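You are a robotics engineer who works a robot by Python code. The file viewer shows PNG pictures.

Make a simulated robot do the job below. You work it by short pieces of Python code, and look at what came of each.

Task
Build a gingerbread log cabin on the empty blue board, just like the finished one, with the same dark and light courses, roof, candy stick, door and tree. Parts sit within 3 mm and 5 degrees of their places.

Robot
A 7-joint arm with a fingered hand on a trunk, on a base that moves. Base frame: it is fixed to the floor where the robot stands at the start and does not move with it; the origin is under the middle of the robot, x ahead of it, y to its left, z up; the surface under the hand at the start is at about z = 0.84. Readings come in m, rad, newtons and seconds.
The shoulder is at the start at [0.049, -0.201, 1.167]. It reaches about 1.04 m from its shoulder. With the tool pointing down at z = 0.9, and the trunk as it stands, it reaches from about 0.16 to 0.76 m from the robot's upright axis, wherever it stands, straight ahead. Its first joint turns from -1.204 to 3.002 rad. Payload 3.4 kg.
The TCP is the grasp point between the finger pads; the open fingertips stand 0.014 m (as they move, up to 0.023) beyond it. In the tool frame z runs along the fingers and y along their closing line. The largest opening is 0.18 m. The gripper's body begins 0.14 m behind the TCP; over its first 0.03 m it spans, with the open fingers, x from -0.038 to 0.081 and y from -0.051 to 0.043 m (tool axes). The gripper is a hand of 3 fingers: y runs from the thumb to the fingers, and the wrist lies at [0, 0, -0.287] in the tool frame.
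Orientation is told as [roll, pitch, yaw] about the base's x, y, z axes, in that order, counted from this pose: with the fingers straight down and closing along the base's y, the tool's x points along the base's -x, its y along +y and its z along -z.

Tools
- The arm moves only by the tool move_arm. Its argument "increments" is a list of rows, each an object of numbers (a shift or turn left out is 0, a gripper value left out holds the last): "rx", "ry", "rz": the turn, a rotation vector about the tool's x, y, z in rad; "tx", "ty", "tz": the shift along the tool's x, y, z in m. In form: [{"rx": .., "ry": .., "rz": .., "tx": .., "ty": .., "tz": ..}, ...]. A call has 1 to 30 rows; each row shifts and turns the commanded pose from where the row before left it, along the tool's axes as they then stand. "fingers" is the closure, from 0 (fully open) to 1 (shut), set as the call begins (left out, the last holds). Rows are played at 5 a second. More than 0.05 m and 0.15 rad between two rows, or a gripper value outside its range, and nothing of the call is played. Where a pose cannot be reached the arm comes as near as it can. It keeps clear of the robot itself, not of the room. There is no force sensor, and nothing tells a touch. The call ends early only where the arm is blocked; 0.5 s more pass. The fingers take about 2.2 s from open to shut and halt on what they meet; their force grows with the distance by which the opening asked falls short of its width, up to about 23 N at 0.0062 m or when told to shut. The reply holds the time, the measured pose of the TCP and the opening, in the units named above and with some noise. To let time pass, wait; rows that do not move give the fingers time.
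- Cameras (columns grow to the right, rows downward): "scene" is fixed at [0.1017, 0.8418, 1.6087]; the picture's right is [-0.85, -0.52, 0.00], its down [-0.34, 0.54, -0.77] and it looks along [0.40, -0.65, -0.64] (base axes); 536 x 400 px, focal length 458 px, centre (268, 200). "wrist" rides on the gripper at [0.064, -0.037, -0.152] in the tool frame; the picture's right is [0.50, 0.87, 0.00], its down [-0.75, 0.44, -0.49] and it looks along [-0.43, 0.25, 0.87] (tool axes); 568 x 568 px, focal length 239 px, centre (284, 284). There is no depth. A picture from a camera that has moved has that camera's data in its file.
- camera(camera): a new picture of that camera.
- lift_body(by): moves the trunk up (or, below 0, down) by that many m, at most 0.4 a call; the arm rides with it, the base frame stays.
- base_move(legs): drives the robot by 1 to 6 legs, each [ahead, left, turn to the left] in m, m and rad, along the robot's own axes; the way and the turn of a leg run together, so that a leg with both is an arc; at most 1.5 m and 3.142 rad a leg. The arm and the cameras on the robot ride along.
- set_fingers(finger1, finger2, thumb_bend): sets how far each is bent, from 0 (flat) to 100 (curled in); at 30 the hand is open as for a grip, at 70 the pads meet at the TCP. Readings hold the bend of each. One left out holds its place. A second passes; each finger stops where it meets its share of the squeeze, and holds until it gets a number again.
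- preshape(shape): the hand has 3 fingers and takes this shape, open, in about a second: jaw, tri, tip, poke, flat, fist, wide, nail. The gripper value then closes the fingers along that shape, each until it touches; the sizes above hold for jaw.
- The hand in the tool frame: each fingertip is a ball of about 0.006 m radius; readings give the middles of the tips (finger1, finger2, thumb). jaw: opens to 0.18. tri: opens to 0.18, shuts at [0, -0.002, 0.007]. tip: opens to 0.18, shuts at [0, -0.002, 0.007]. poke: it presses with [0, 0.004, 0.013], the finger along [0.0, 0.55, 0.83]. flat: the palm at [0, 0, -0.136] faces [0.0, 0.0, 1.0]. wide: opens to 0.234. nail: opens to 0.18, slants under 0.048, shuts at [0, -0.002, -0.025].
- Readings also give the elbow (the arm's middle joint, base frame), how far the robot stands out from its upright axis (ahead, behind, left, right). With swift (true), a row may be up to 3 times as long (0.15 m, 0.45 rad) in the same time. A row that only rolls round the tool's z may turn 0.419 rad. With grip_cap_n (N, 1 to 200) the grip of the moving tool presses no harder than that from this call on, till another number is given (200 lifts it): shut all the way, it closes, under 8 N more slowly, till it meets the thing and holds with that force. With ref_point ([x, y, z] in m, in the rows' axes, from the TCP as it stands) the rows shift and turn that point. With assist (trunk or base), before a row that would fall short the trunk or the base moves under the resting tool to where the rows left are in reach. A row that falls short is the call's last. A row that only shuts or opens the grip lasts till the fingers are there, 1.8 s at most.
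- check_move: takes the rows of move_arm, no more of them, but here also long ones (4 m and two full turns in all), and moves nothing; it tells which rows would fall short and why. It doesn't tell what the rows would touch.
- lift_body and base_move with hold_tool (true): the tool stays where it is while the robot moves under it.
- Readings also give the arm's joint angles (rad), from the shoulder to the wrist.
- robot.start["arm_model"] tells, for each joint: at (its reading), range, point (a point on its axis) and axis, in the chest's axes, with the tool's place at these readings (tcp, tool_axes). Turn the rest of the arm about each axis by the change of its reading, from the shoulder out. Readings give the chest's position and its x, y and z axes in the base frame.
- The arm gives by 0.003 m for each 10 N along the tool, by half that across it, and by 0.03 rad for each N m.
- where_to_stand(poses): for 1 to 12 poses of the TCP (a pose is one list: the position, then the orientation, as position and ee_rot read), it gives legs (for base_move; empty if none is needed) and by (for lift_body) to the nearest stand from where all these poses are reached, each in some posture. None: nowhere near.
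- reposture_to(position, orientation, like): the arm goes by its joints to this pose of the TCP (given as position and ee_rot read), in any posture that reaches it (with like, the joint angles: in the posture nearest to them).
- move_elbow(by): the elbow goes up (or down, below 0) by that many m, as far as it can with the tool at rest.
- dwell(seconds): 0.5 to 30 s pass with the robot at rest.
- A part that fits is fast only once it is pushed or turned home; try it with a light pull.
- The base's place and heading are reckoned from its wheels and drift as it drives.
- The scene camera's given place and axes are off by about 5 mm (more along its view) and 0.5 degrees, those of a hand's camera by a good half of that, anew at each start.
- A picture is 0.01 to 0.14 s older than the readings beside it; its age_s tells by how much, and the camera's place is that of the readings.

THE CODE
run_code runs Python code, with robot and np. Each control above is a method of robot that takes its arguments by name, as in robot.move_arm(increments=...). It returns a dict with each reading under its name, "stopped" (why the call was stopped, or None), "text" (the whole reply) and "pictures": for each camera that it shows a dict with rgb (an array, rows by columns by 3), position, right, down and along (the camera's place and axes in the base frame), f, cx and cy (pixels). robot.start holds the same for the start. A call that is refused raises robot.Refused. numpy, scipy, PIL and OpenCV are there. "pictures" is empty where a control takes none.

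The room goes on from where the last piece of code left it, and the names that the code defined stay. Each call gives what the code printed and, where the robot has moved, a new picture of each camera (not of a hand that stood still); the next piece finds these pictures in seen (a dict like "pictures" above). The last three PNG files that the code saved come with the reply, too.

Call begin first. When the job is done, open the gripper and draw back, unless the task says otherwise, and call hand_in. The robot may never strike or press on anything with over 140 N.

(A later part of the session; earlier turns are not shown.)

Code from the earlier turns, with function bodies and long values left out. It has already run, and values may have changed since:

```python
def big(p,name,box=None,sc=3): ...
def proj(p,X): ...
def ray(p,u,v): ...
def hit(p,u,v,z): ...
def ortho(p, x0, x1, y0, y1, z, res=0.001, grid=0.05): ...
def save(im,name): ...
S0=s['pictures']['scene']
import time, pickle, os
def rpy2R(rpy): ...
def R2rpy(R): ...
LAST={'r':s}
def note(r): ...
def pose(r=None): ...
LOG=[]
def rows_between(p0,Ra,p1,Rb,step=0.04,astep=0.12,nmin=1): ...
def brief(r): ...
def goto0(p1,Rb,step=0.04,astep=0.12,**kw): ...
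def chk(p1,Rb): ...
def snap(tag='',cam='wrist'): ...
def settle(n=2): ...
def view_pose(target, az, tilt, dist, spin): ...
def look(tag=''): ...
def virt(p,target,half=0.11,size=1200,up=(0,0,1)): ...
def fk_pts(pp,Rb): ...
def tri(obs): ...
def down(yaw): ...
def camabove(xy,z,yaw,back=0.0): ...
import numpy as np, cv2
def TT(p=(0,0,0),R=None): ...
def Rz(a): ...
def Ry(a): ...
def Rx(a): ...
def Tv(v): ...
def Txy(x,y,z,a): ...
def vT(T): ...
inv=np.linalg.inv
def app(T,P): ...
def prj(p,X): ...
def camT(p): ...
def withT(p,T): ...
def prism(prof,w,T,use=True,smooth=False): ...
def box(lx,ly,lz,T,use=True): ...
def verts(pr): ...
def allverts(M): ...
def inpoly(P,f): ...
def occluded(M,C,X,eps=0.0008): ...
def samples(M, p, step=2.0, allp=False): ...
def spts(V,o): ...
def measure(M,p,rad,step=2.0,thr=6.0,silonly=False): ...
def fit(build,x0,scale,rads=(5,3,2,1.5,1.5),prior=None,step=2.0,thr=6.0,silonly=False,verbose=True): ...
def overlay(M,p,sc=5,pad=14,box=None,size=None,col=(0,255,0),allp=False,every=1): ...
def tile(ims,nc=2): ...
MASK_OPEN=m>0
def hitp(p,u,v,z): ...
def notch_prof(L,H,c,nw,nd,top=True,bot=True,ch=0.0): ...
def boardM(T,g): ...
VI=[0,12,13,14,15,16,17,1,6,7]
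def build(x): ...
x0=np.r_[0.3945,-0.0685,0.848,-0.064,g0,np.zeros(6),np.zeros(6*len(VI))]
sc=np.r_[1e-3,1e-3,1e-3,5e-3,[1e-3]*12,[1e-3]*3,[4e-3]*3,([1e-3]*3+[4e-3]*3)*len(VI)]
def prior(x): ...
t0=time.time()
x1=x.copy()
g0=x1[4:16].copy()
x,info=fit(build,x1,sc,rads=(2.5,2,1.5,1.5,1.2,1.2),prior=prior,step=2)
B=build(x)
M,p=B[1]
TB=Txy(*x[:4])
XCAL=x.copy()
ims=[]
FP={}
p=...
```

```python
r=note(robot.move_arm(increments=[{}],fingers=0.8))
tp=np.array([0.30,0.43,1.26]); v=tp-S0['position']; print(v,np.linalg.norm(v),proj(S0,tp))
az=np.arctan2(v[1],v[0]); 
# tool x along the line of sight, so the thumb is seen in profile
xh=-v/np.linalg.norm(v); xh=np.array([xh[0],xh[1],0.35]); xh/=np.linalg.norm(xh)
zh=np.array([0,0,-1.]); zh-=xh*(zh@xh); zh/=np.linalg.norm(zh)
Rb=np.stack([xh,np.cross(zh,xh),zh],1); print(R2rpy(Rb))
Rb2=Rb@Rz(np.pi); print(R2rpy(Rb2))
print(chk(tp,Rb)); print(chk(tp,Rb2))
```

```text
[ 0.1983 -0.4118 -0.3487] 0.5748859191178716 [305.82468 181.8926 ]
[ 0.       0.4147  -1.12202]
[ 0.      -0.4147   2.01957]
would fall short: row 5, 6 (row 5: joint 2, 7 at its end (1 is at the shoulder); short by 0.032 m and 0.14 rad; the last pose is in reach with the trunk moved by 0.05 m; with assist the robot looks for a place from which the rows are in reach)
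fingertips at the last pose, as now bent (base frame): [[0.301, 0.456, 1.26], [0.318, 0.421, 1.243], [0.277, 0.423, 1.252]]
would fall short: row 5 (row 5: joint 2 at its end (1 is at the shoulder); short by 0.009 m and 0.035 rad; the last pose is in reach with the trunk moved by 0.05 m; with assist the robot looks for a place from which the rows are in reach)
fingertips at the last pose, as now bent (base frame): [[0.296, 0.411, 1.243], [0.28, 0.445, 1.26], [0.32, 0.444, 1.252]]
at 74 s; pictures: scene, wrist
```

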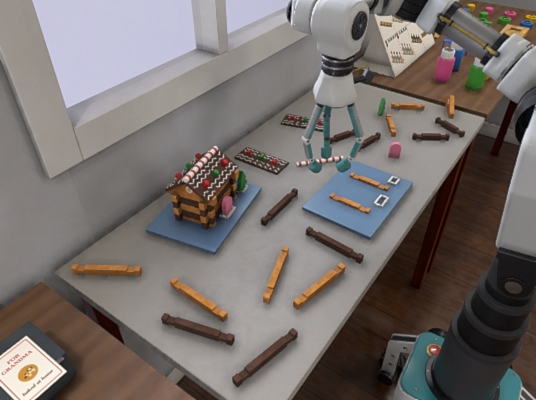

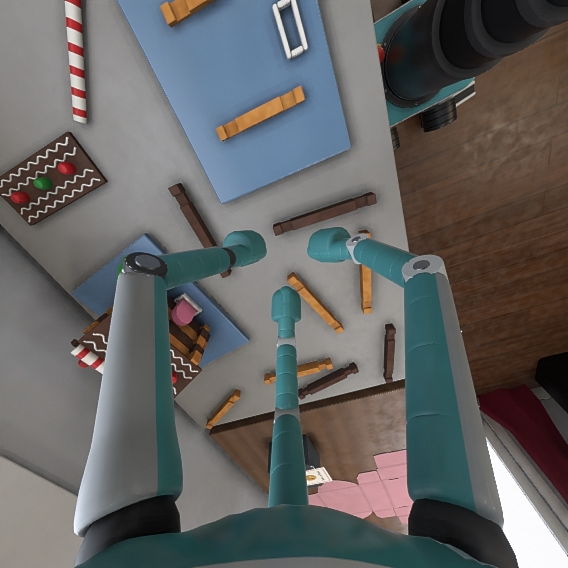

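```python
tp=np.array([0.33,0.37,1.22]); v=tp-S0['position']
xh=v/np.linalg.norm(v); zh=np.array([0,0,-1.]); zh-=xh*(zh@xh); zh/=np.linalg.norm(zh)
Rb=np.stack([xh,np.cross(zh,xh),zh],1); print(R2rpy(Rb))
t=chk(tp,Rb); print(t)
if 'every' in t:
    goto0(tp,Rb); ims=[];ims2=[]
    u,v_=proj(S0,tp).astype(int)
    for sh,c in [('jaw',0.85),('tip',0.85),('nail',0.6),('nail',0.85)]:
        if sh!=LAST['r']['shape']: note(robot.preshape(shape=sh))
        r=note(robot.move_arm(increments=[{}],fingers=c)); r=settle(2)
        print(sh,c,r['width'],r['bend'],r['fingertips'])
        a=np.mean([robot.camera(camera='scene')['pictures']['scene']['rgb'].astype(float) for i in range(3)],0).astype(np.uint8)
        p=robot.camera(camera='wrist')['pictures']['wrist']; FP[(sh,c)]=(p,r)
        ims.append(cv2.resize(a[v_-80:v_+20,u-50:u+50],None,fx=7,fy=7,interpolation=cv2.INTER_CUBIC))
        ims2.append(cv2.resize(p['rgb'][170:400,170:400],None,fx=3,fy=3,interpolation=cv2.INTER_CUBIC))
    save(tile(ims),'a.png'); save(tile(ims2),'b.png')
```

```text
[ 0.      -0.63811  2.02147]
every row is in reach
fingertips at the last pose, as now bent (base frame): [[0.325, 0.354, 1.2], [0.31, 0.384, 1.225], [0.35, 0.385, 1.213]]
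jaw 0.85 0.0268 [64.0, 64.0, 64.0] [[0.0163, 0.0103, 0.007], [-0.0169, 0.01, 0.0071], [-0.0001, -0.0196, 0.0076]]
tip 0.85 0.0254 [64.0, 64.0, 64.0] [[0.0173, 0.0098, 0.0066], [-0.0166, 0.01, 0.0082], [0.0, -0.0197, 0.0084]]
nail 0.6 0.072 [54.0, 54.0, 54.0] [[0.036, 0.0214, 0.0068], [-0.0366, 0.0209, 0.0078], [0.0002, -0.0414, 0.0072]]
nail 0.85 0.0263 [70.0, 70.0, 48.0] [[0.0167, 0.0101, -0.0255], [-0.0172, 0.0097, -0.025], [-0.0002, -0.0201, -0.0245]]
at 88 s; pictures: scene, wrist, a.png, b.png
```

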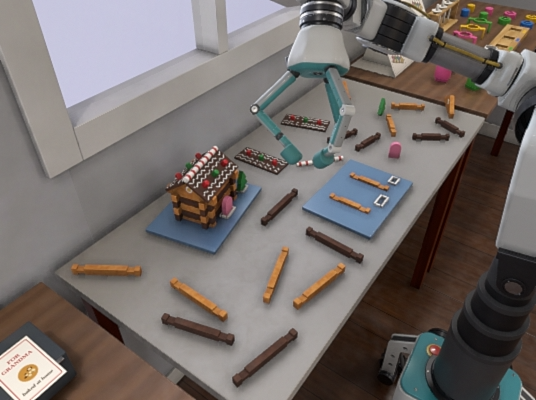

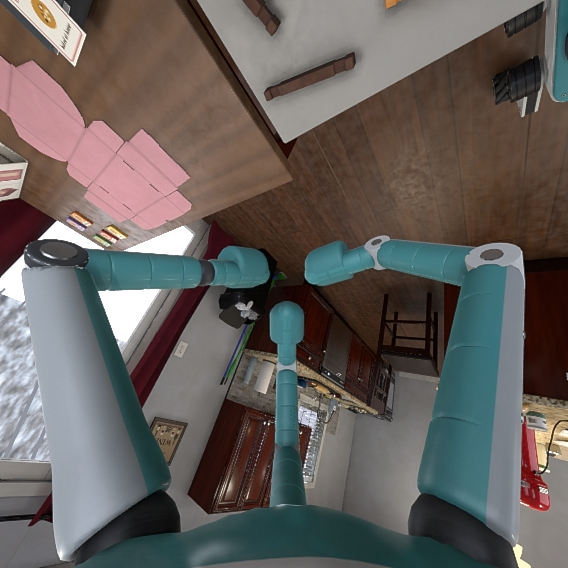

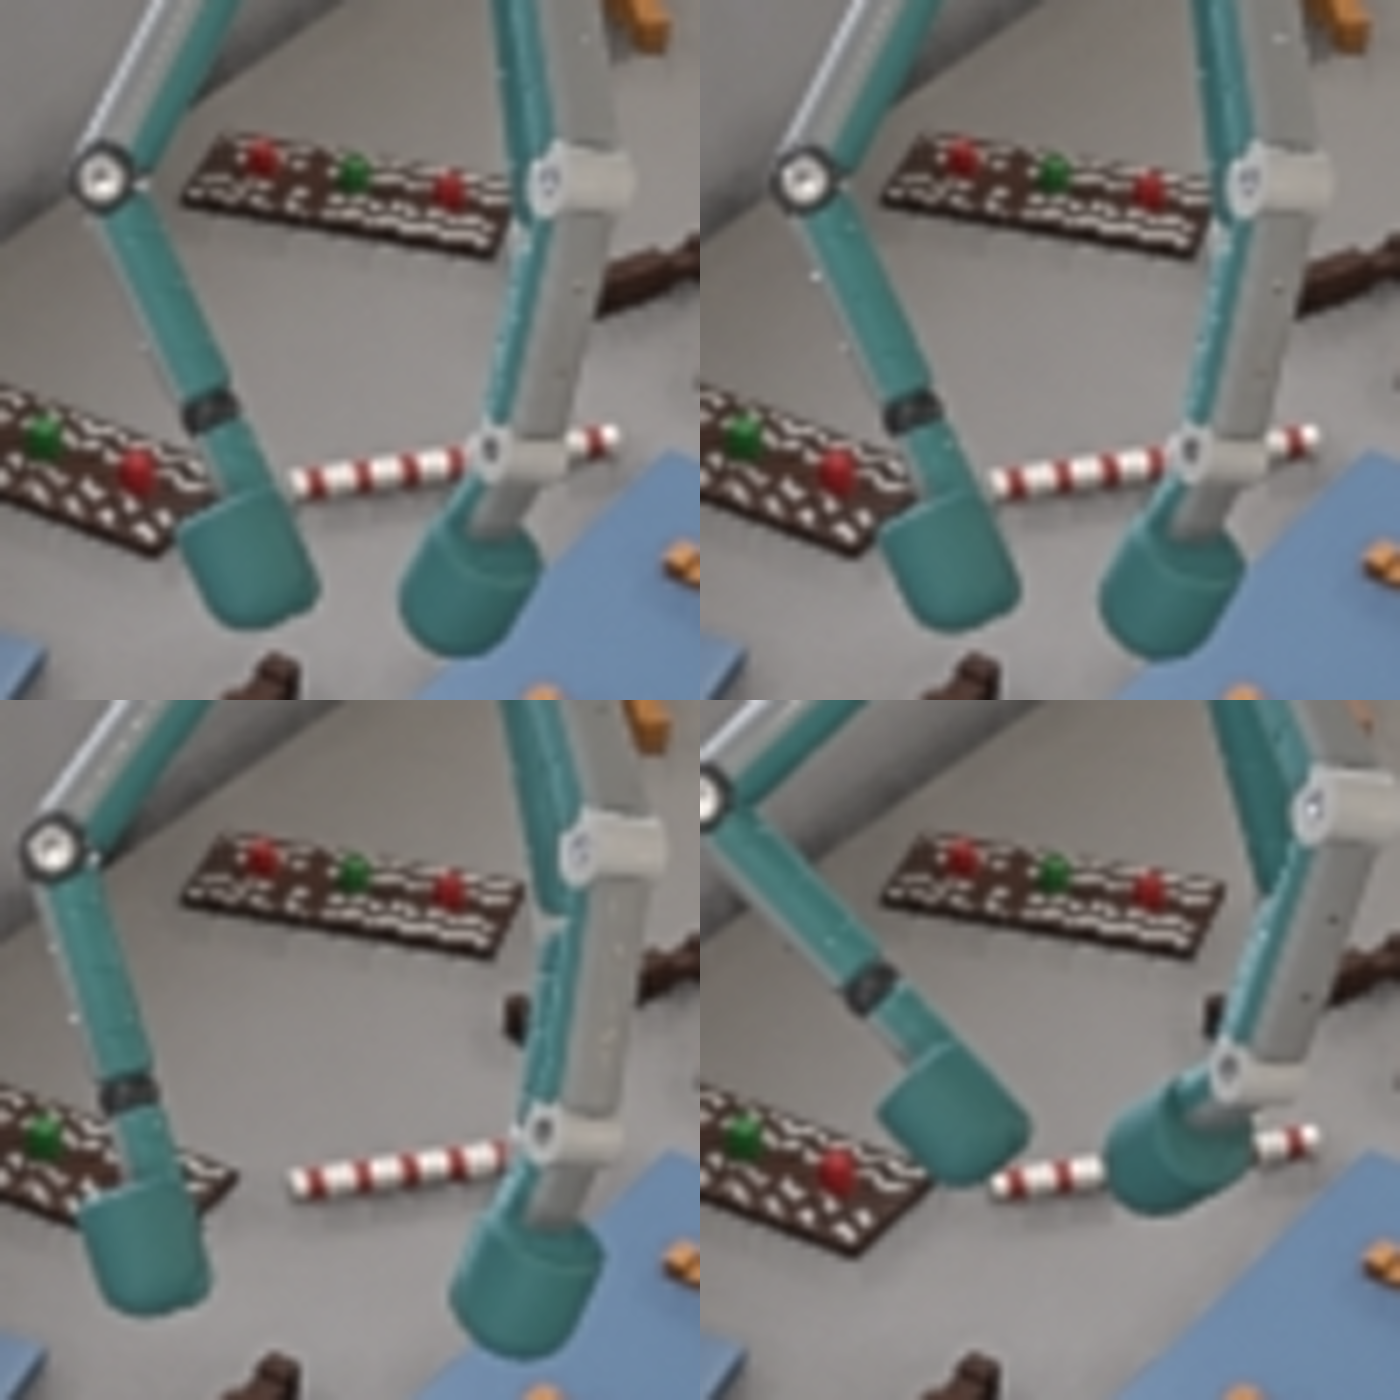

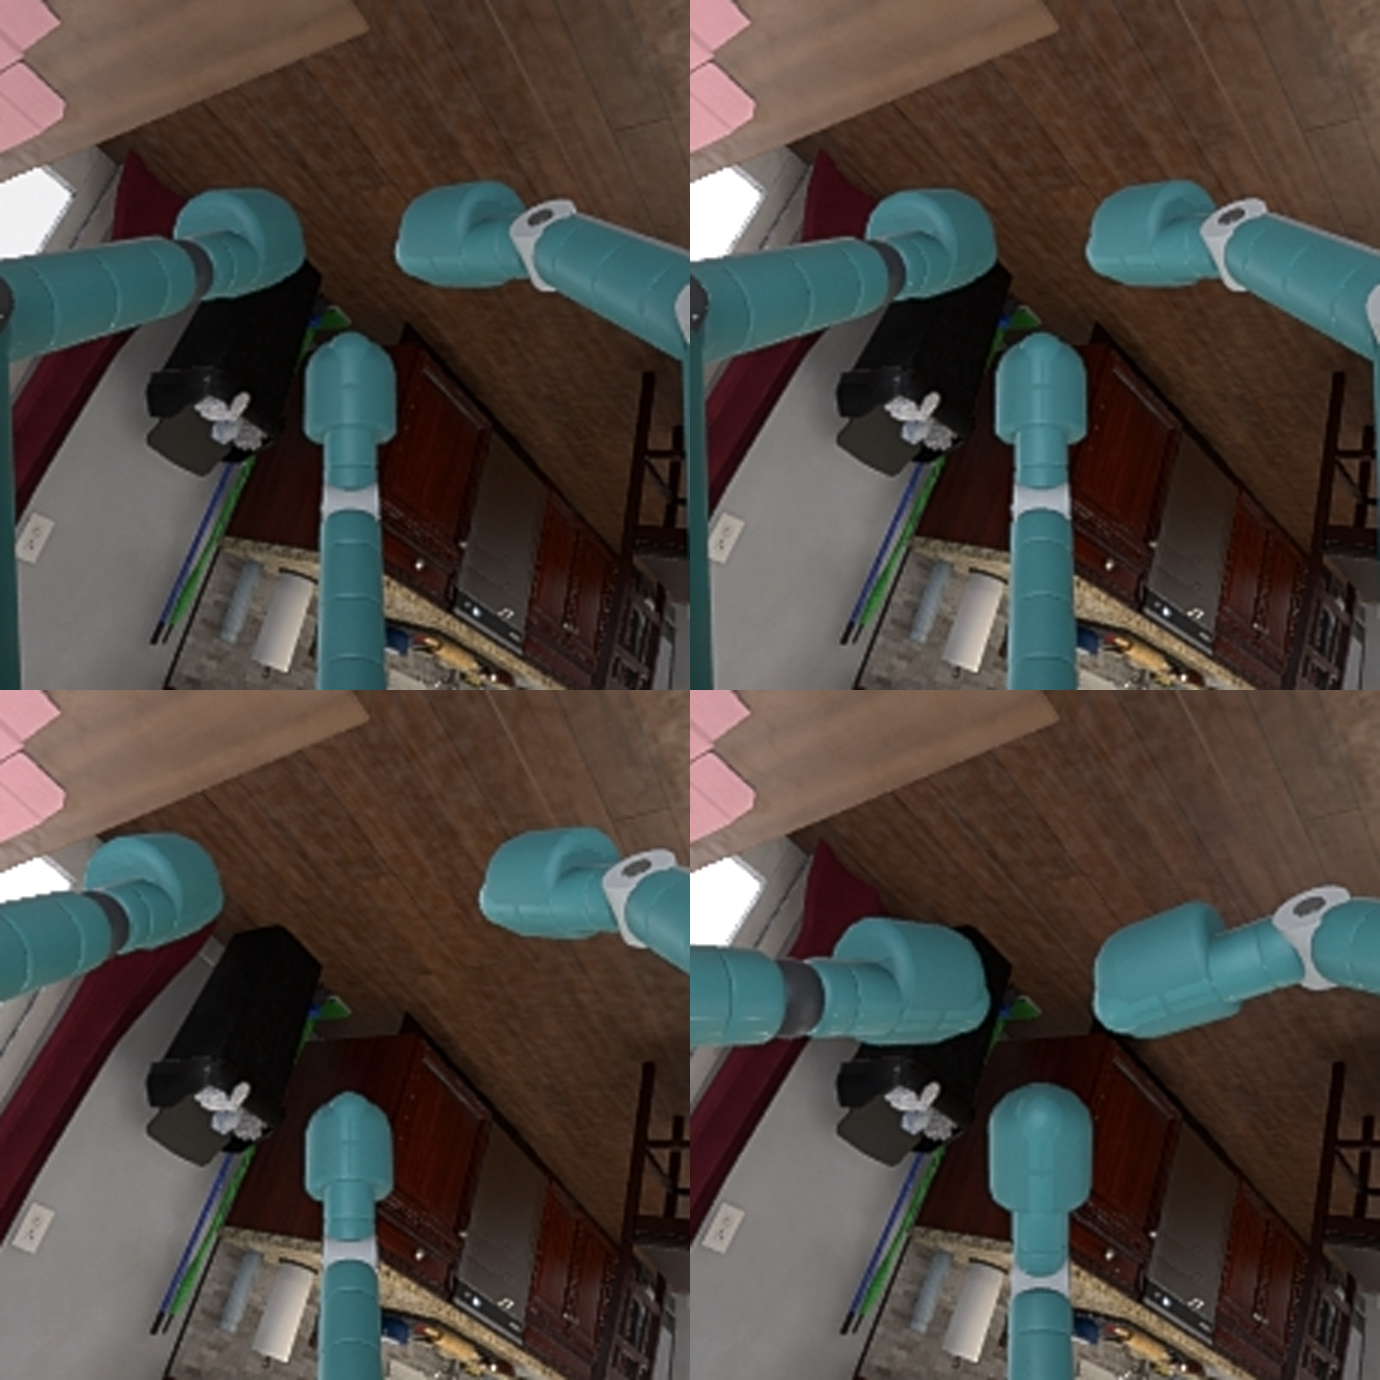

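```python
note(robot.preshape(shape='jaw')); r=note(robot.move_arm(increments=[{}],fingers=0.0)); print(r['width'])
goto0([0.40,0.10,1.08],down(2.0))
def lowest(pp,Rb): return min(v[2] for v in fk_pts(pp,Rb).values())
c=TB[:3,3]+[0,0,0.005]
plan=[]
for az,tilt,spin,dist in [(np.pi/2,0.75,1.05,0.24),(-np.pi/2,0.6,4.19,0.24),(np.pi,0.6,2.62,0.24),(0,0.4,5.76-2*np.pi,0.24),(0,0.45,2.62,0.30)]:
    pp,Rb=view_pose(c,az,tilt,dist,spin); print(az,pp.round(3),fk_pts(pp,Rb)); print('   ',chk(pp,Rb).split('\n')[0][:170]); plan.append((pp,Rb))
```

```text
0.1801
1.5707963267948966 [ 0.397 -0.073  0.97 ] {'f1': array([ 0.305, -0.101,  0.925]), 'f2': array([0.394, 0.013, 1.032]), 'th': array([ 0.486, -0.101,  0.925]), 'cam': array([ 0.401, -0.252,  1.022]), 'wrist': array([ 0.397, -0.269,  1.18 ])}
    every row is in reach
-1.5707963267948966 [ 0.397 -0.079  0.97 ] {'f1': array([ 0.49 , -0.045,  0.929]), 'f2': array([ 0.4  , -0.174,  1.018]), 'th': array([ 0.308, -0.044,  0.929]), 'cam': array([0.394, 0.091, 1.048]), 'wrist': array([0.397, 0.083, 1.206])}
    every row is in reach
3.141592653589793 [ 0.386 -0.068  0.97 ] {'f1': array([ 0.42 , -0.16 ,  0.929]), 'f2': array([ 0.291, -0.07 ,  1.018]), 'th': array([0.42 , 0.022, 0.929]), 'cam': array([ 0.555, -0.064,  1.048]), 'wrist': array([ 0.548, -0.068,  1.206])}
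    every row is in reach
0 [ 0.431 -0.067  0.965] {'f1': array([0.39 , 0.025, 0.932]), 'f2': array([ 0.534, -0.065,  0.993]), 'th': array([ 0.389, -0.157,  0.932]), 'cam': array([ 0.281, -0.071,  1.075]), 'wrist': array([ 0.319, -0.067,  1.229])}
    would fall short: row 8, 9 (row 8: joint 3, 7 at its end (1 is at the shoulder); short by 0.009 m and 0.105 rad; another posture of the arm reaches the last pose; with as
0 [ 0.266 -0.068  0.956] {'f1': array([ 0.318, -0.16 ,  0.966]), 'f2': array([ 0.178, -0.07 ,  0.898]), 'th': array([0.319, 0.022, 0.966]), 'cam': array([ 0.283, -0.064,  1.142]), 'wrist': array([ 0.142, -0.068,  1.215])}
    would fall short: row 3 (row 3: joint 4 at its end (1 is at the shoulder); short by 0.042 m and 0.122 rad; the last pose is in reach with the trunk moved by 0.25 m; with
at 92 s; pictures: scene, wrist
```

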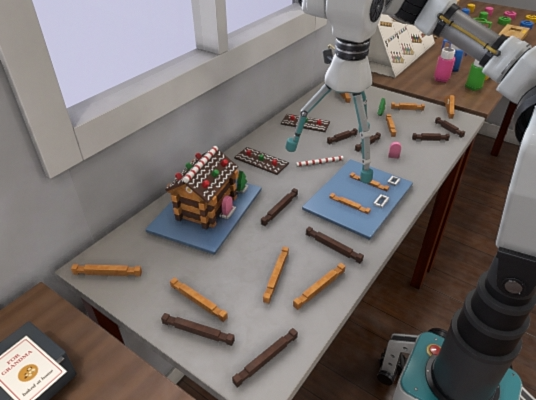

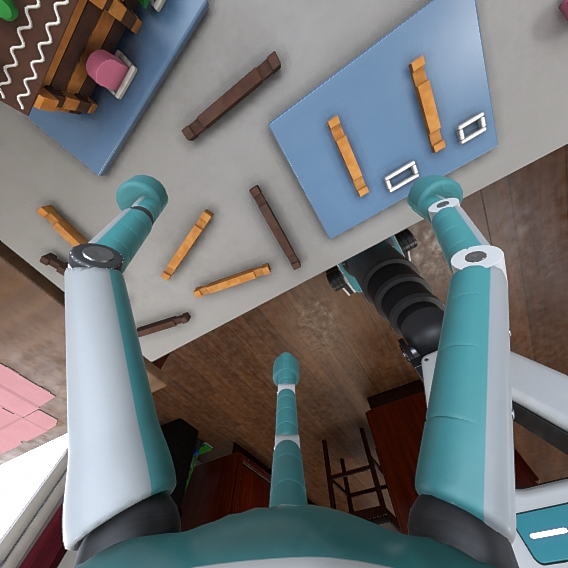

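```python
def safe(pp,Rb,**kw):
    t=chk(pp,Rb).split('\n')[0]
    if 'every' not in t: raise RuntimeError('unreachable '+t)
    return goto0(pp,Rb,**kw)
def tilted(target,az,tilt,spin,dist,tag,hover=1.0):
    pp,Rb=view_pose(target,az,tilt,dist,spin)
    safe([pp[0],pp[1],max(hover,pp[2]+0.02)],down(spin))
    safe(pp,Rb); p=look(tag)
    safe([pp[0],pp[1],max(hover,pp[2]+0.02)],down(spin))
    return p
pa=tilted(c,np.pi/2,0.75,1.05,0.225,'tiltA')
pb=tilted(c,np.pi,0.6,2.62,0.225,'tiltB')
pc=tilted(c,-np.pi/2,0.6,4.19,0.225,'tiltC')
save(tile([virt(q,c,0.11,750)['rgb'] for q in(pa,pb,pc)]),'a.png')
```

```text
tiltA 18 pos [ 0.3993 -0.063   0.9604] rpy [0.428, -0.636, 0.908] camT [ 0.0628 -0.0363 -0.1529] [-0.4672 -0.2705  1.0226] q [1.475, 1.232, -1.424, 2.173, -1.152, 0.995, 1.309]
tiltB 19 pos [ 0.3765 -0.0678  0.9583] rpy [0.327, -0.505, 2.532] camT [ 0.0648 -0.0365 -0.1524] [-0.4664 -0.2703  1.0229] q [1.672, 0.59, -1.585, 1.667, -1.037, 1.833, 0.098]
tiltC 20 pos [ 0.3983 -0.0864  0.9559] rpy [0.326, -0.507, -2.178] camT [ 0.0626 -0.0354 -0.1528] [-0.4642 -0.2691  1.0238] q [2.073, 0.236, -1.927, 1.859, -1.293, 1.827, -1.122]
at 112 s; pictures: scene, wrist, a.png
```

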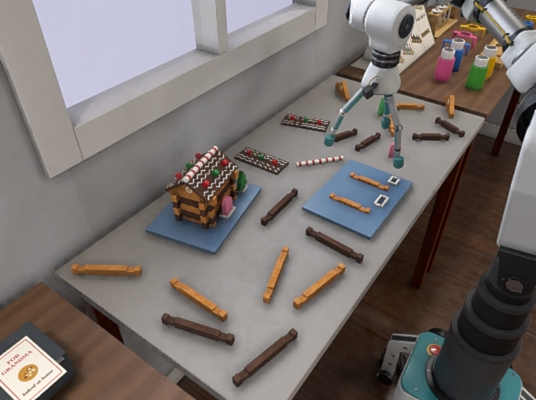

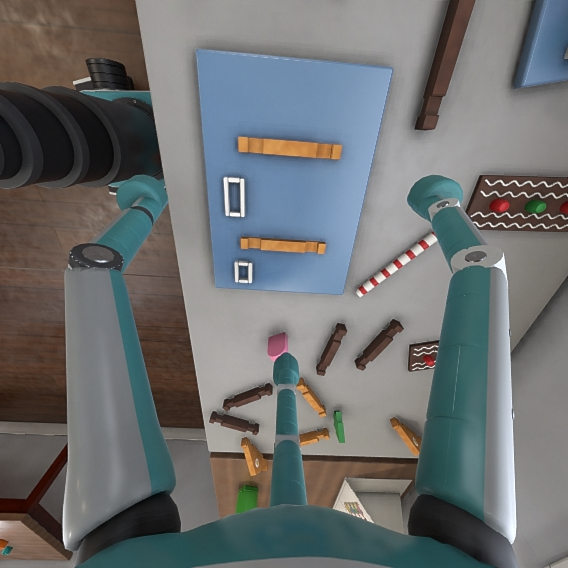

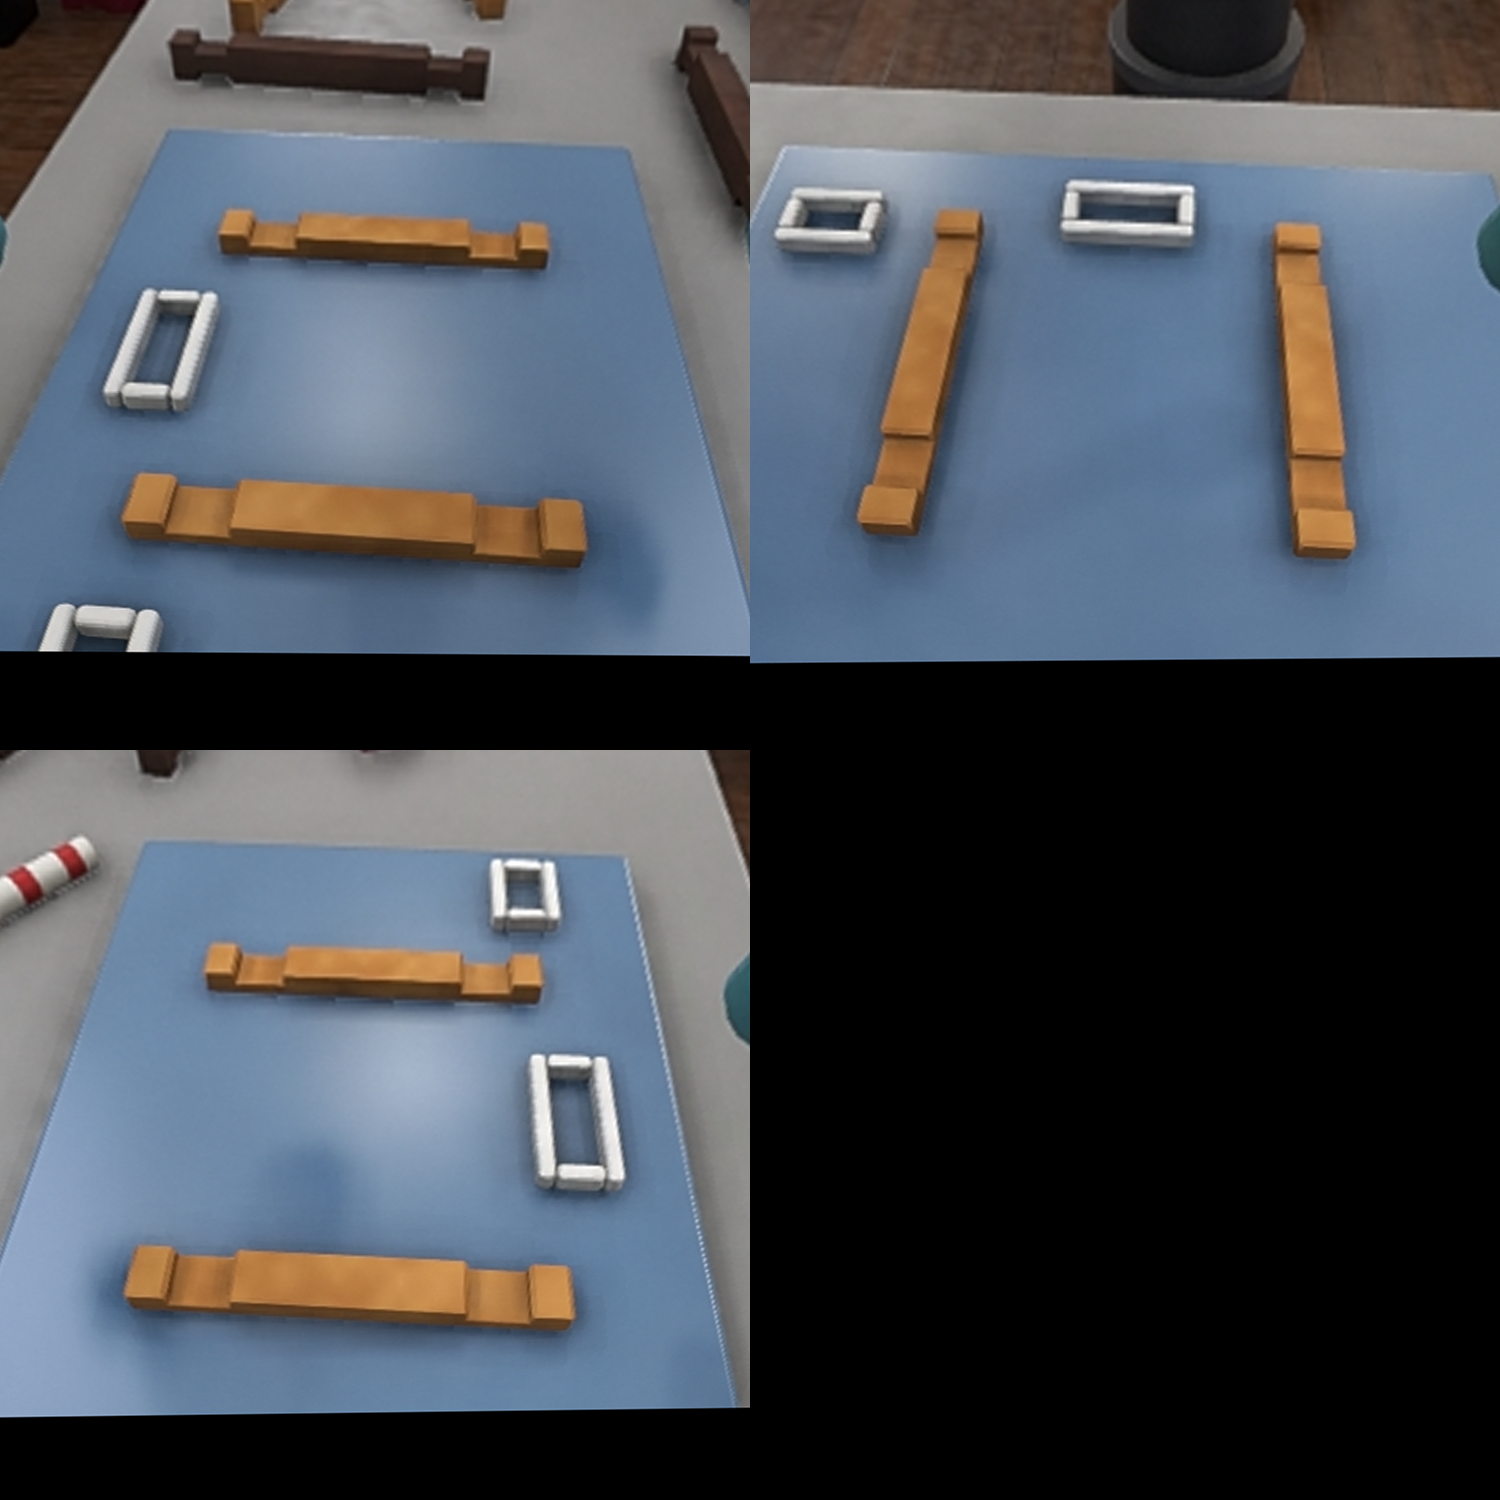

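```python
def toolT_read(rd): return TT(rd['position'],rpy2R(rd['ee_rot']))
offs=np.array([vT(inv(toolT_read(p['read']))@camT(p)) for p in LOG]); print(offs.mean(0),offs.std(0))
TCN=Tv(offs.mean(0))
def toolT(p,w=0.5):
    A=camT(p)@inv(TCN); B_=toolT_read(p['read'])
    return A@Tv(w*vT(inv(A)@B_))
for p in LOG: p['mask']=MASK_OPEN
def socketM(T,ix,iy,t,h,use=True):
    M=[]
    pr=lambda:[[-t/2,0],[t/2,0],[t/2,h-0.0012],[t/2-0.0012,h],[-t/2+0.0012,h],[-t/2,h-0.0012]]
    for sg in(1,-1):
        M.append(prism(pr(),iy+2*t,T@TT([sg*(ix+t)/2,0,0]),use,True))
        M.append(prism(pr(),ix,T@TT([0,sg*(iy+t)/2,0],Rz(np.pi/2)),use,True))
    return M
def boardM2(T,g,so):
    return boardM(T,g)+socketM(T@TT([so[0],so[1],0]),so[2],so[3],so[8],so[9])+socketM(T@TT([so[4],so[5],0]),so[6],so[7],so[8],so[9])
print(app(inv(TB),[[0.3335+0.002,-0.0645,0.85],[0.336+0.002,-0.164+0.001,0.85]]))
so0=np.array([-0.0612,0,0.0145,0.034,-0.053,-0.0995,0.0145,0.022,0.005,0.006])
print([hitp(LOG[1],u/2.5,v/2.5,0.858) for u,v in[(752,515),(1037,395)]])
VI=[0,12,13,14,15,16,17,1,6,7,18,19,20]
g0=np.array([0,0,0.187,0.258,0.008,0.0555,0.110,0.014,0.009,0.037,0.0165,0.0045])
def build(x):
    M=boardM2(Txy(*x[:4]),x[4:16],x[22:32]); X=TCN@Tv(x[16:22]); out=[]
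    for k,i in enumerate(VI):
        out.append((M,withT(LOG[i],TOOL0[k]@Tv(x[32+6*k:38+6*k])@X)))
    return out
TOOL0=[toolT(LOG[i]) for i in VI]
x0=np.r_[XCAL[:4],g0,XCAL[16:22],so0,np.zeros(6*len(VI))]
sc=np.r_[1e-3,1e-3,1e-3,5e-3,[1e-3]*12,[1e-3]*3,[4e-3]*3,[1e-3]*10,([1e-3]*3+[4e-3]*3)*len(VI)]
def prior(x): return np.r_[(x[4:16]-g0)/np.array([3e-3]*4+[1e-4]+[1e-3]*7),x[16:19]/0.004,x[19:22]/0.01,(x[22:32]-so0)/0.002,(x[32:].reshape(-1,6)/np.array([5e-4]*3+[1.2e-3]*3)).ravel()]
x,info=fit(build,x0,sc,rads=(3,2.5,2,1.5,1.2,1.2),prior=prior,step=2)
print(x[:4],x[4:16],x[16:22],x[22:32]); print(x[32:].reshape(-1,6)*1000); print(info['sd'][:22])
B=build(x)
save(tile([overlay(B[k][0][1:],B[k][1],size=750) for k in (1,10,11,12)]),'a.png')
for k,i in enumerate(VI):
    Tt=TOOL0[k]@Tv(x[32+6*k:38+6*k]); print(i,(vT(inv(Tt)@toolT(LOG[i],0))*1000).round(1),(vT(inv(Tt)@toolT(LOG[i],1))*1000).round(1))
```

```text
[ 0.06368 -0.03692 -0.15226 -0.46621 -0.26947  1.02312] [0.00077 0.00088 0.00075 0.0014  0.0013  0.00101]
[[-0.06187 -0.0008  -0.00016]
 [-0.05355 -0.09898 -0.00016]]
[array([0.4441, 0.1237, 0.858 ]), array([0.2997, 0.1427, 0.858 ])]
fit n=12195 med=0.19 inl=0.84
[ 0.39751 -0.06741  0.85301 -0.06014] [-0.00067  0.00043  0.18691  0.25779  0.008    0.05531  0.10985  0.01372  0.0086   0.03684  0.01646  0.00456] [-0.00163 -0.001   -0.00209  0.00223  0.00056 -0.005  ] [-0.06233  0.00004  0.01568  0.03701 -0.05332 -0.09923  0.01573  0.02317  0.00302  0.00718]
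[[ 0.19991 -0.35405 -0.0332  -0.15851 -0.21918  0.41905]
 [ 0.13413  0.06807 -0.32886  0.9181  -0.64715 -0.17633]
 [ 0.32851  0.27555  0.7218   0.05319 -0.04179 -0.24129]
 [-0.48946  0.61745  0.45033 -1.00594  0.06839  0.05338]
 [ 0.42557  0.06429  0.25349  0.49647  0.31344  0.28154]
 [ 0.16311  0.33242 -0.24883 -0.91052  0.48825 -0.40766]
 [ 0.03719 -0.65688 -0.9165   1.39278  0.1857   1.09724]
 [-0.35311  0.23385  0.23907 -0.4253  -0.38405 -0.63239]
 [ 0.08797 -0.73569 -0.50351 -0.26136 -0.64885  0.81907]
 [-0.84701  0.59599 -0.41247 -0.25831 -0.51629 -0.71829]
 [-0.10799  0.57415  1.01971 -0.23524  1.44617  0.53153]
 [ 0.53882 -0.04086  0.34513  0.20996 -0.99203 -0.82714]
 [-0.10245 -1.00814 -0.60885  0.19728  0.95747 -0.27631]]
[0.00016 0.00016 0.00055 0.00129 0.00004 0.00004 0.00029 0.0004  0.0001  0.00009 0.0002  0.00004 0.00011 0.00007 0.00008 0.00012 0.00023 0.00039 0.0005  0.0006  0.00095 0.00105]
0 [-0.6 -0.  -0.6 -0.6 -0.2 -1.6] [0.2 0.7 0.7 0.9 0.6 0.7]
12 [-0.6 -0.4  0.7 -0.4  1.2  0.6] [ 0.3  0.2 -0.  -1.5  0.1 -0.2]
13 [-0.  -0.1 -1.1 -0.2 -1.5  0.3] [-0.6 -0.5 -0.4  0.1  1.6  0.2]
14 [ 0.1 -0.7 -0.2  1.   0.1 -0.8] [ 0.9 -0.6 -0.7  1.  -0.2  0.7]
15 [-0.5  0.3 -0.  -0.1 -0.7  0.3] [-0.3 -0.4 -0.5 -0.9  0.1 -0.9]
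16 [-0.4 -0.5 -0.2  1.4 -1.4  0.4] [ 0.1 -0.2  0.7  0.4  0.4  0.4]
17 [-0.3  0.7  1.2 -1.7  0.1 -2. ] [ 0.2  0.6  0.6 -1.1 -0.5 -0.2]
1 [ 0.9 -0.  -0.1  0.3  1.1  0.5] [-0.2 -0.4 -0.4  0.5 -0.3  0.7]
6 [ 0.1  0.4  0.9 -1.8  1.1 -0.3] [-0.3  1.   0.1  2.3  0.2 -1.4]
7 [ 1.  -0.8  0.8  0.9  0.6  1.4] [ 0.7 -0.4 -0.  -0.4  0.5  0.1]
18 [-0.4 -0.2 -1.4  0.1 -2.1 -0.7] [ 0.6 -0.9 -0.6  0.4 -0.7 -0.4]
19 [-0.1  0.2 -0.4 -0.1  0.6  0.8] [-1.  -0.1 -0.3 -0.3  1.4  0.8]
20 [-0.3  1.7  0.4  0.5 -0.3  0.6] [ 0.5  0.4  0.8 -0.9 -1.6 -0. ]
at 112 s; pictures: a.png
```

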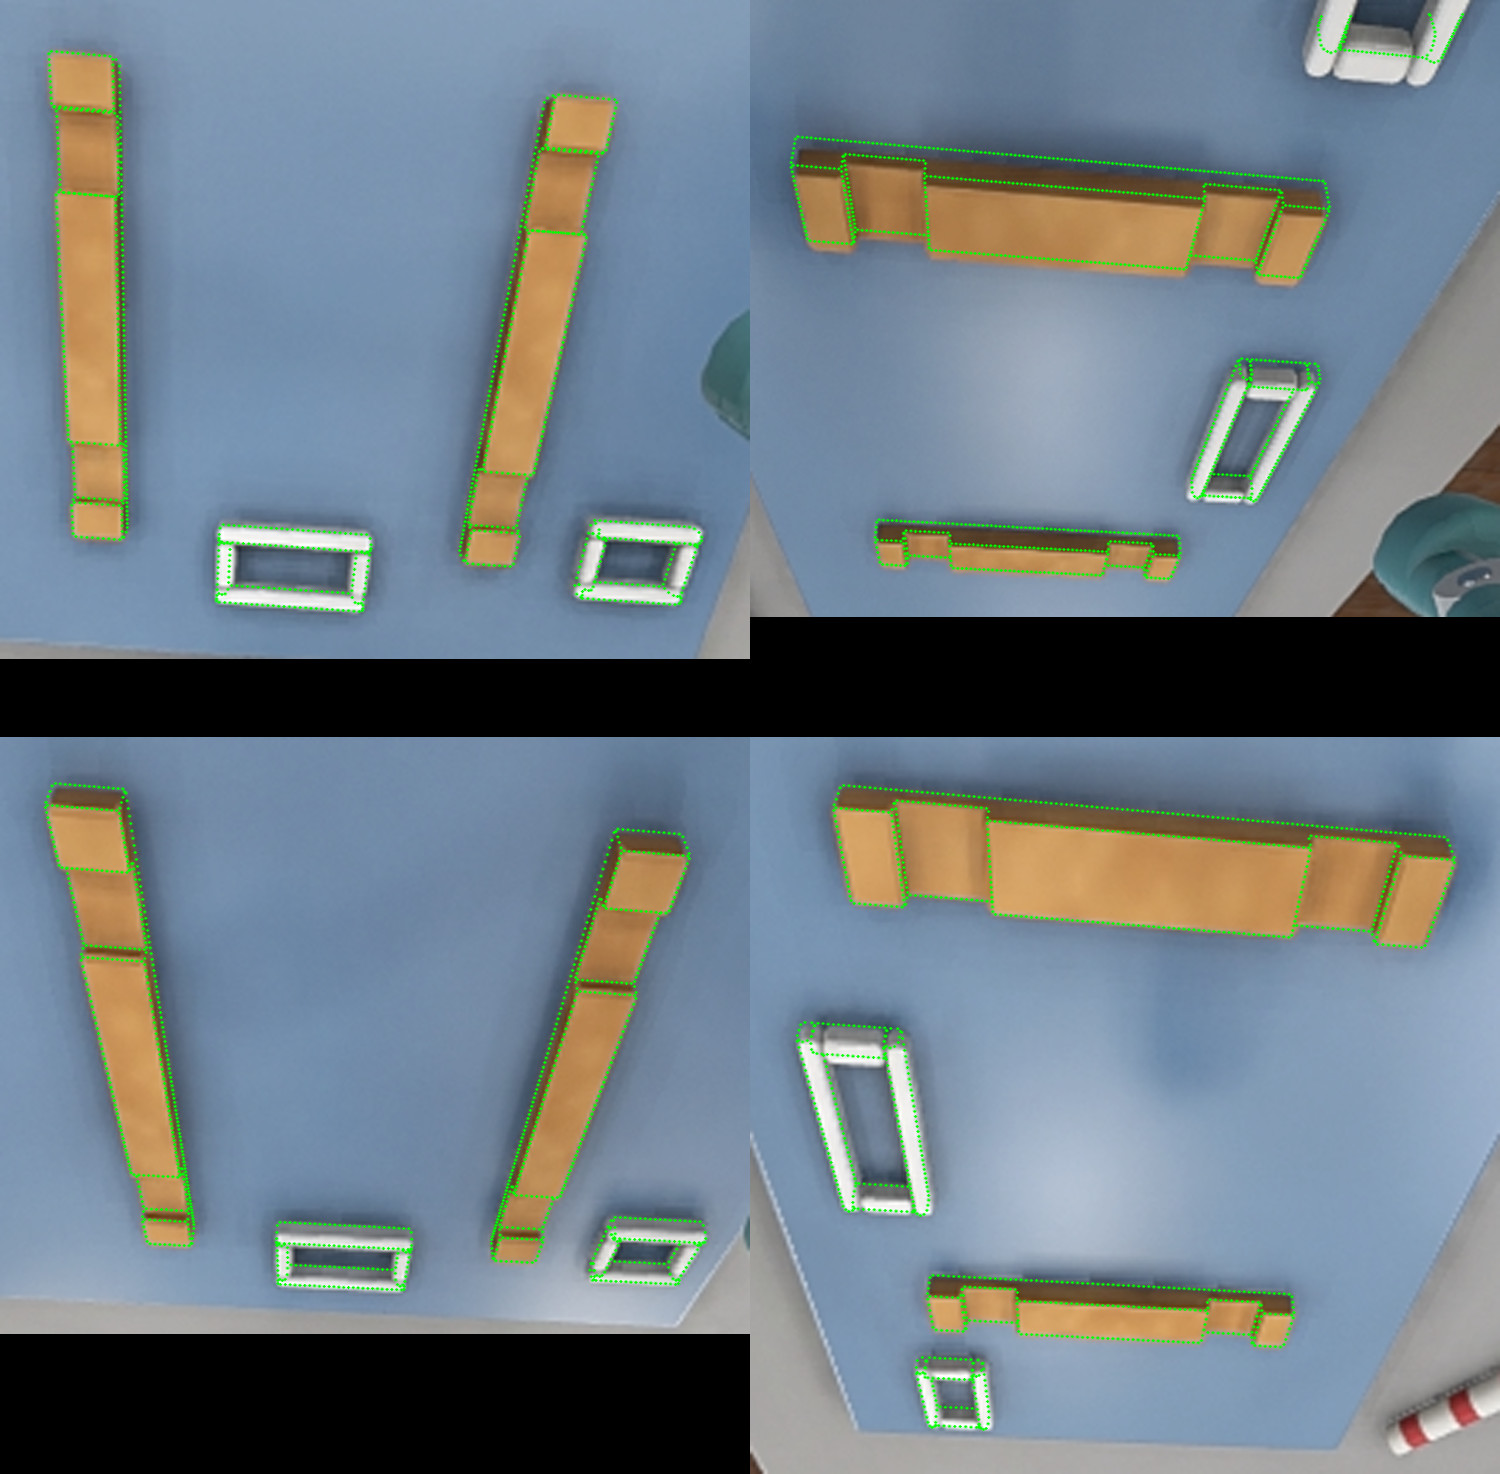

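```python
def fit_sub(build,x,sc,idx,prior=None,**kw):
    idx=np.array(idx)
    def ex(y): z=x.copy(); z[idx]=y; return z
    y,info=fit(lambda y:build(ex(y)),x[idx],sc[idx],prior=(lambda y:prior(ex(y))) if prior else None,**kw)
    return ex(y),info
x[4:16]=g0; x[22:32]=[-0.0623,0,0.0145,0.035,-0.0533,-0.0992,0.0145,0.0215,0.0045,0.0065]; so0=x[22:32].copy(); x[32:]=0
idx=list(range(4))+list(range(16,22))+list(range(32,len(x)))
x,info=fit_sub(build,x,sc,idx,prior,rads=(7,6,5,4,3,2),silonly=True,step=3)
x,info=fit(build,x,sc,rads=(2,1.5,1.5,1.2,1.2,1.2),prior=prior,step=2)
print(x[:4],x[4:16],x[16:22],x[22:32]); print(x[32:].reshape(-1,6)*1000); print(info['sd'][:22])
B=build(x)
save(tile([overlay(B[k][0],B[k][1],size=750) for k in (1,10,11,12)]),'a.png')
```

```text
fit n=7262 med=0.35 inl=0.77
fit n=12707 med=0.16 inl=0.90
[ 0.39748 -0.06719  0.85433 -0.06208] [-0.00066  0.00043  0.18597  0.25644  0.00794  0.05505  0.10937  0.01368  0.0084   0.0367   0.01637  0.00458] [-0.00148 -0.00101 -0.00223  0.00169 -0.00069 -0.00344] [-0.06123  0.00003  0.01441  0.03427 -0.05227 -0.09794  0.01446  0.02225  0.00414  0.00779]
[[ 0.25642  0.06581  0.24047 -0.50854 -0.26685  0.64967]
 [-0.08023 -0.0604  -0.40284  0.69398 -0.50472 -0.1093 ]
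 [ 0.31076  0.18174  0.70329  0.21676  0.07924 -0.49301]
 [-0.41377  0.66122  0.44786 -0.9981   0.34339 -0.02377]
 [ 0.41085 -0.04569  0.43727  0.6029   0.13469  0.02354]
 [-0.12631  0.41517 -0.30142 -0.87677  0.63535 -0.22185]
 [-0.19375 -0.48911 -0.87572  1.06389  0.00178  0.78904]
 [-0.14593 -0.13167  0.48102 -0.12995 -0.36437 -0.55874]
 [-0.26753 -0.07813 -0.50076 -0.72936 -0.73134  0.80981]
 [ 0.49028 -0.22107 -0.03611 -0.11787  0.08454  0.48095]
 [ 0.24062  0.53437 -0.03783 -0.15491  0.28282  0.39543]
 [ 0.0599  -0.0064   0.42532  0.83316 -0.65017 -1.30191]
 [-0.52654 -0.86053 -0.60451  0.11914  0.95522 -0.48771]]
[0.00016 0.00015 0.00055 0.00128 0.00004 0.00004 0.00029 0.0004  0.0001  0.00009 0.00019 0.00004 0.00008 0.00007 0.00008 0.0001  0.00023 0.00039 0.00049 0.00059 0.00094 0.00103]
at 112 s; pictures: a.png
```

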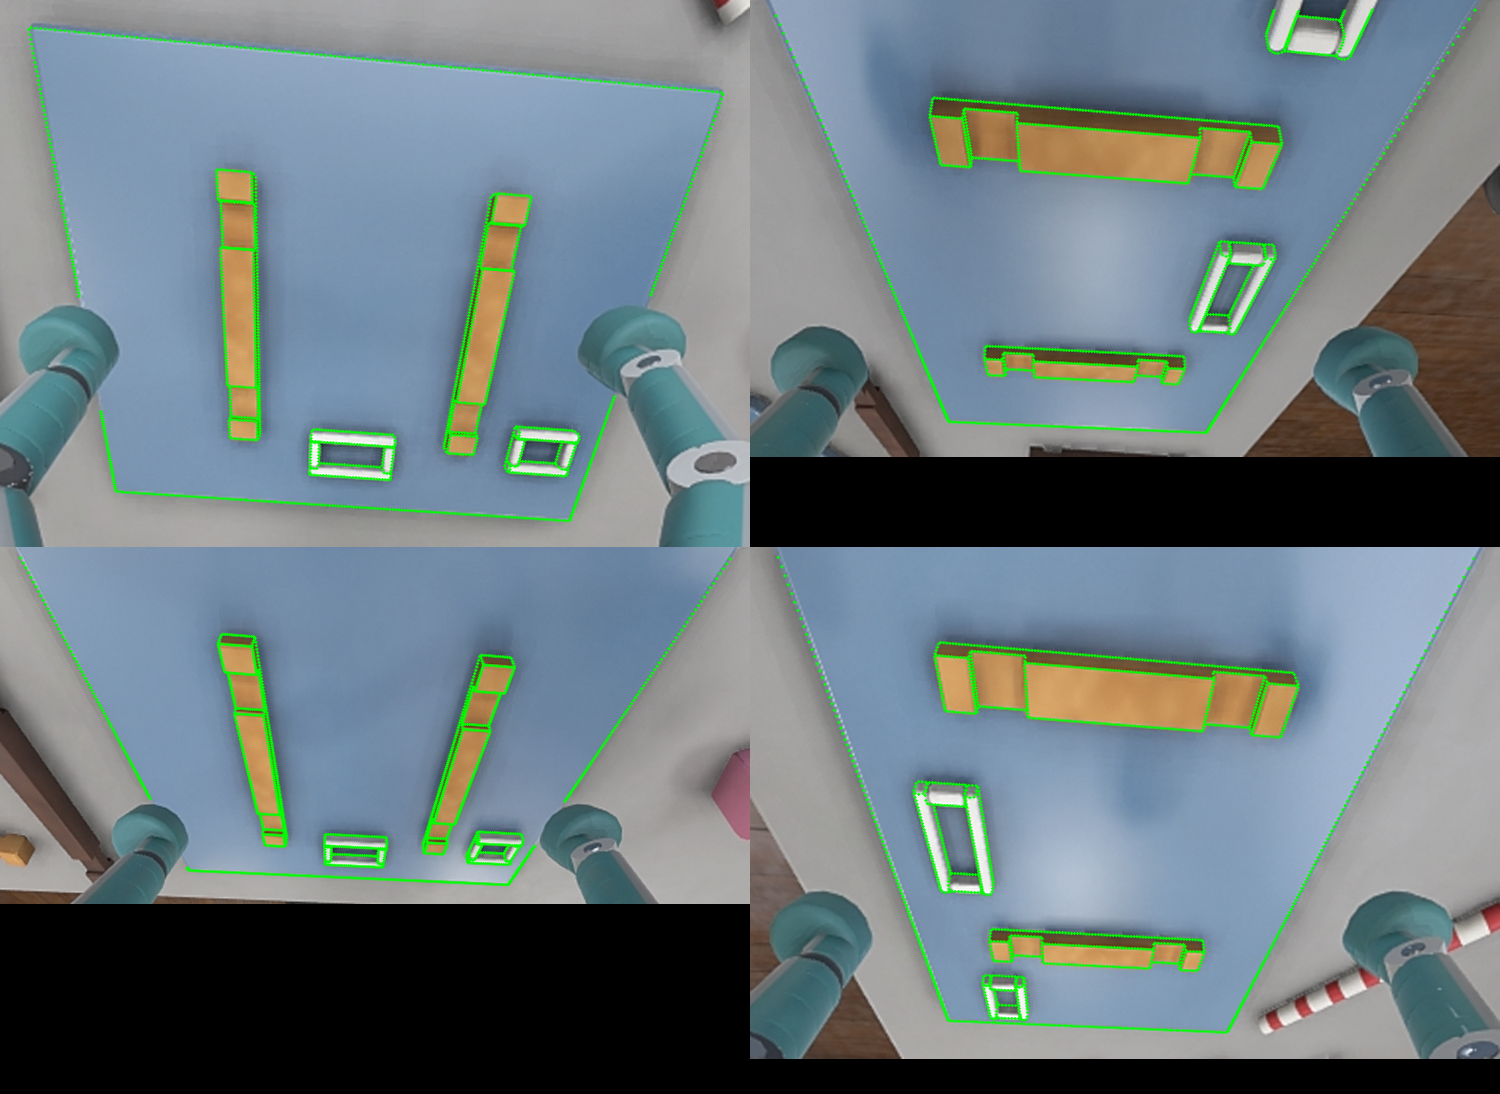

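```python
XCAL=x.copy(); TC=TCN@Tv(x[16:22]); TB=Txy(*x[:4]); GB=x[4:16].copy(); SO=x[22:32].copy()
for k,i in enumerate(VI): LOG[i]['tool']=TOOL0[k]@Tv(x[32+6*k:38+6*k])
def cal(p): return withT(p,(p['tool'] if 'tool' in p else toolT(p))@TC)
print(vT(TC))
def logM(T,L,c,H=None,W=None,nw=None,nd=None,use=True):
    H=H or LH; return prism(notch_prof(L,H,c,nw or NW,nd or H/4),W or LW,T,use)
print([hitp(cal(LOG[1]),u/2.5,v/2.5,0.864) for u,v in[(752,515),(1037,395)]])
vs=[1,12,14,17,18,20,0]
def build(y):
    M=[logM(Txy(*y[:4]),*y[4:10])]; return [(M,cal(LOG[i])) for i in vs]
y0=np.array([0.372,0.130,0.846,-0.13,0.146,0.055,0.019,0.0137,0.0164,0.0047]); scl=np.array([1e-3]*3+[1e-2]+[1e-3]*6)
y,info=fit_sub(build,y0,scl,[0,1,2,3],rads=(8,6,4,3),silonly=True)
y,info=fit(build,y,scl,rads=(3,2,1.5,1.5,1.2)); print(y)
save(tile([overlay(M,p,size=500) for M,p in build(y)[:6]],3),'a.png')
def plane_img(p,T,u0,u1,v0,v1,res=0.00015,grid=0.01):
    # local x to the right, local z up, plane y=0
    us=np.arange(u0,u1,res); vs_=np.arange(v1,v0,-res); U,V=np.meshgrid(us,vs_)
    uv=(prj(p,app(T,np.stack([U,0*U,V],-1)))-0.5).astype(np.float32)
    im=cv2.remap(p['rgb'],uv[...,0],uv[...,1],cv2.INTER_CUBIC); im=(255*(im/255.)**0.75).astype(np.uint8)
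    for gx in np.arange(np.ceil(u0/grid)*grid,u1,grid):
        c_=int(round((gx-u0)/res)); cv2.putText(im,'%d'%round(gx*1000),(c_-10,12),0,0.4,(255,255,0),1)
        for gy in np.arange(np.ceil(v0/grid)*grid,v1,grid):
            r_=int(round((v1-gy)/res)); cv2.drawMarker(im,(c_,r_),(255,255,0),cv2.MARKER_CROSS,5,1)
    for gy in np.arange(np.ceil(v0/grid)*grid,v1,grid):
        cv2.putText(im,'%d'%round(gy*1000),(2,int(round((v1-gy)/res))+4),0,0.4,(255,255,0),1)
    return im
a=tri([(cal(LOG[2]),267.5,264),(cal(LOG[0]),381,493)]); b=tri([(cal(LOG[2]),178,146),(cal(LOG[5]),243.5,188)]); print(a,b)
TM=Txy(0.688,0.182,0.854,0.155)
save(plane_img(cal(LOG[5]),TM@TT([0,-0.062,0]),-0.09,0.09,-0.01,0.16),'b.png')
```

```text
[ 0.06465 -0.03919 -0.15369 -0.46373 -0.26992  1.02011]
[array([0.4453, 0.1195, 0.864 ]), array([0.3032, 0.1377, 0.864 ])]
fit n=627 med=0.27 inl=0.84
fit n=979 med=0.13 inl=0.97
[ 0.37471  0.13116  0.841   -0.12199  0.14881  0.05476  0.01796  0.01368  0.01595  0.00453]
(array([0.68735, 0.25013, 0.98944]), [array([ 0.2, -0.1]), array([0. , 0.2])]) (array([0.71391, 0.11595, 0.98779]), [array([-0.2,  0.3]), array([ 0.3, -0.2])])
at 112 s; pictures: a.png, b.png
```

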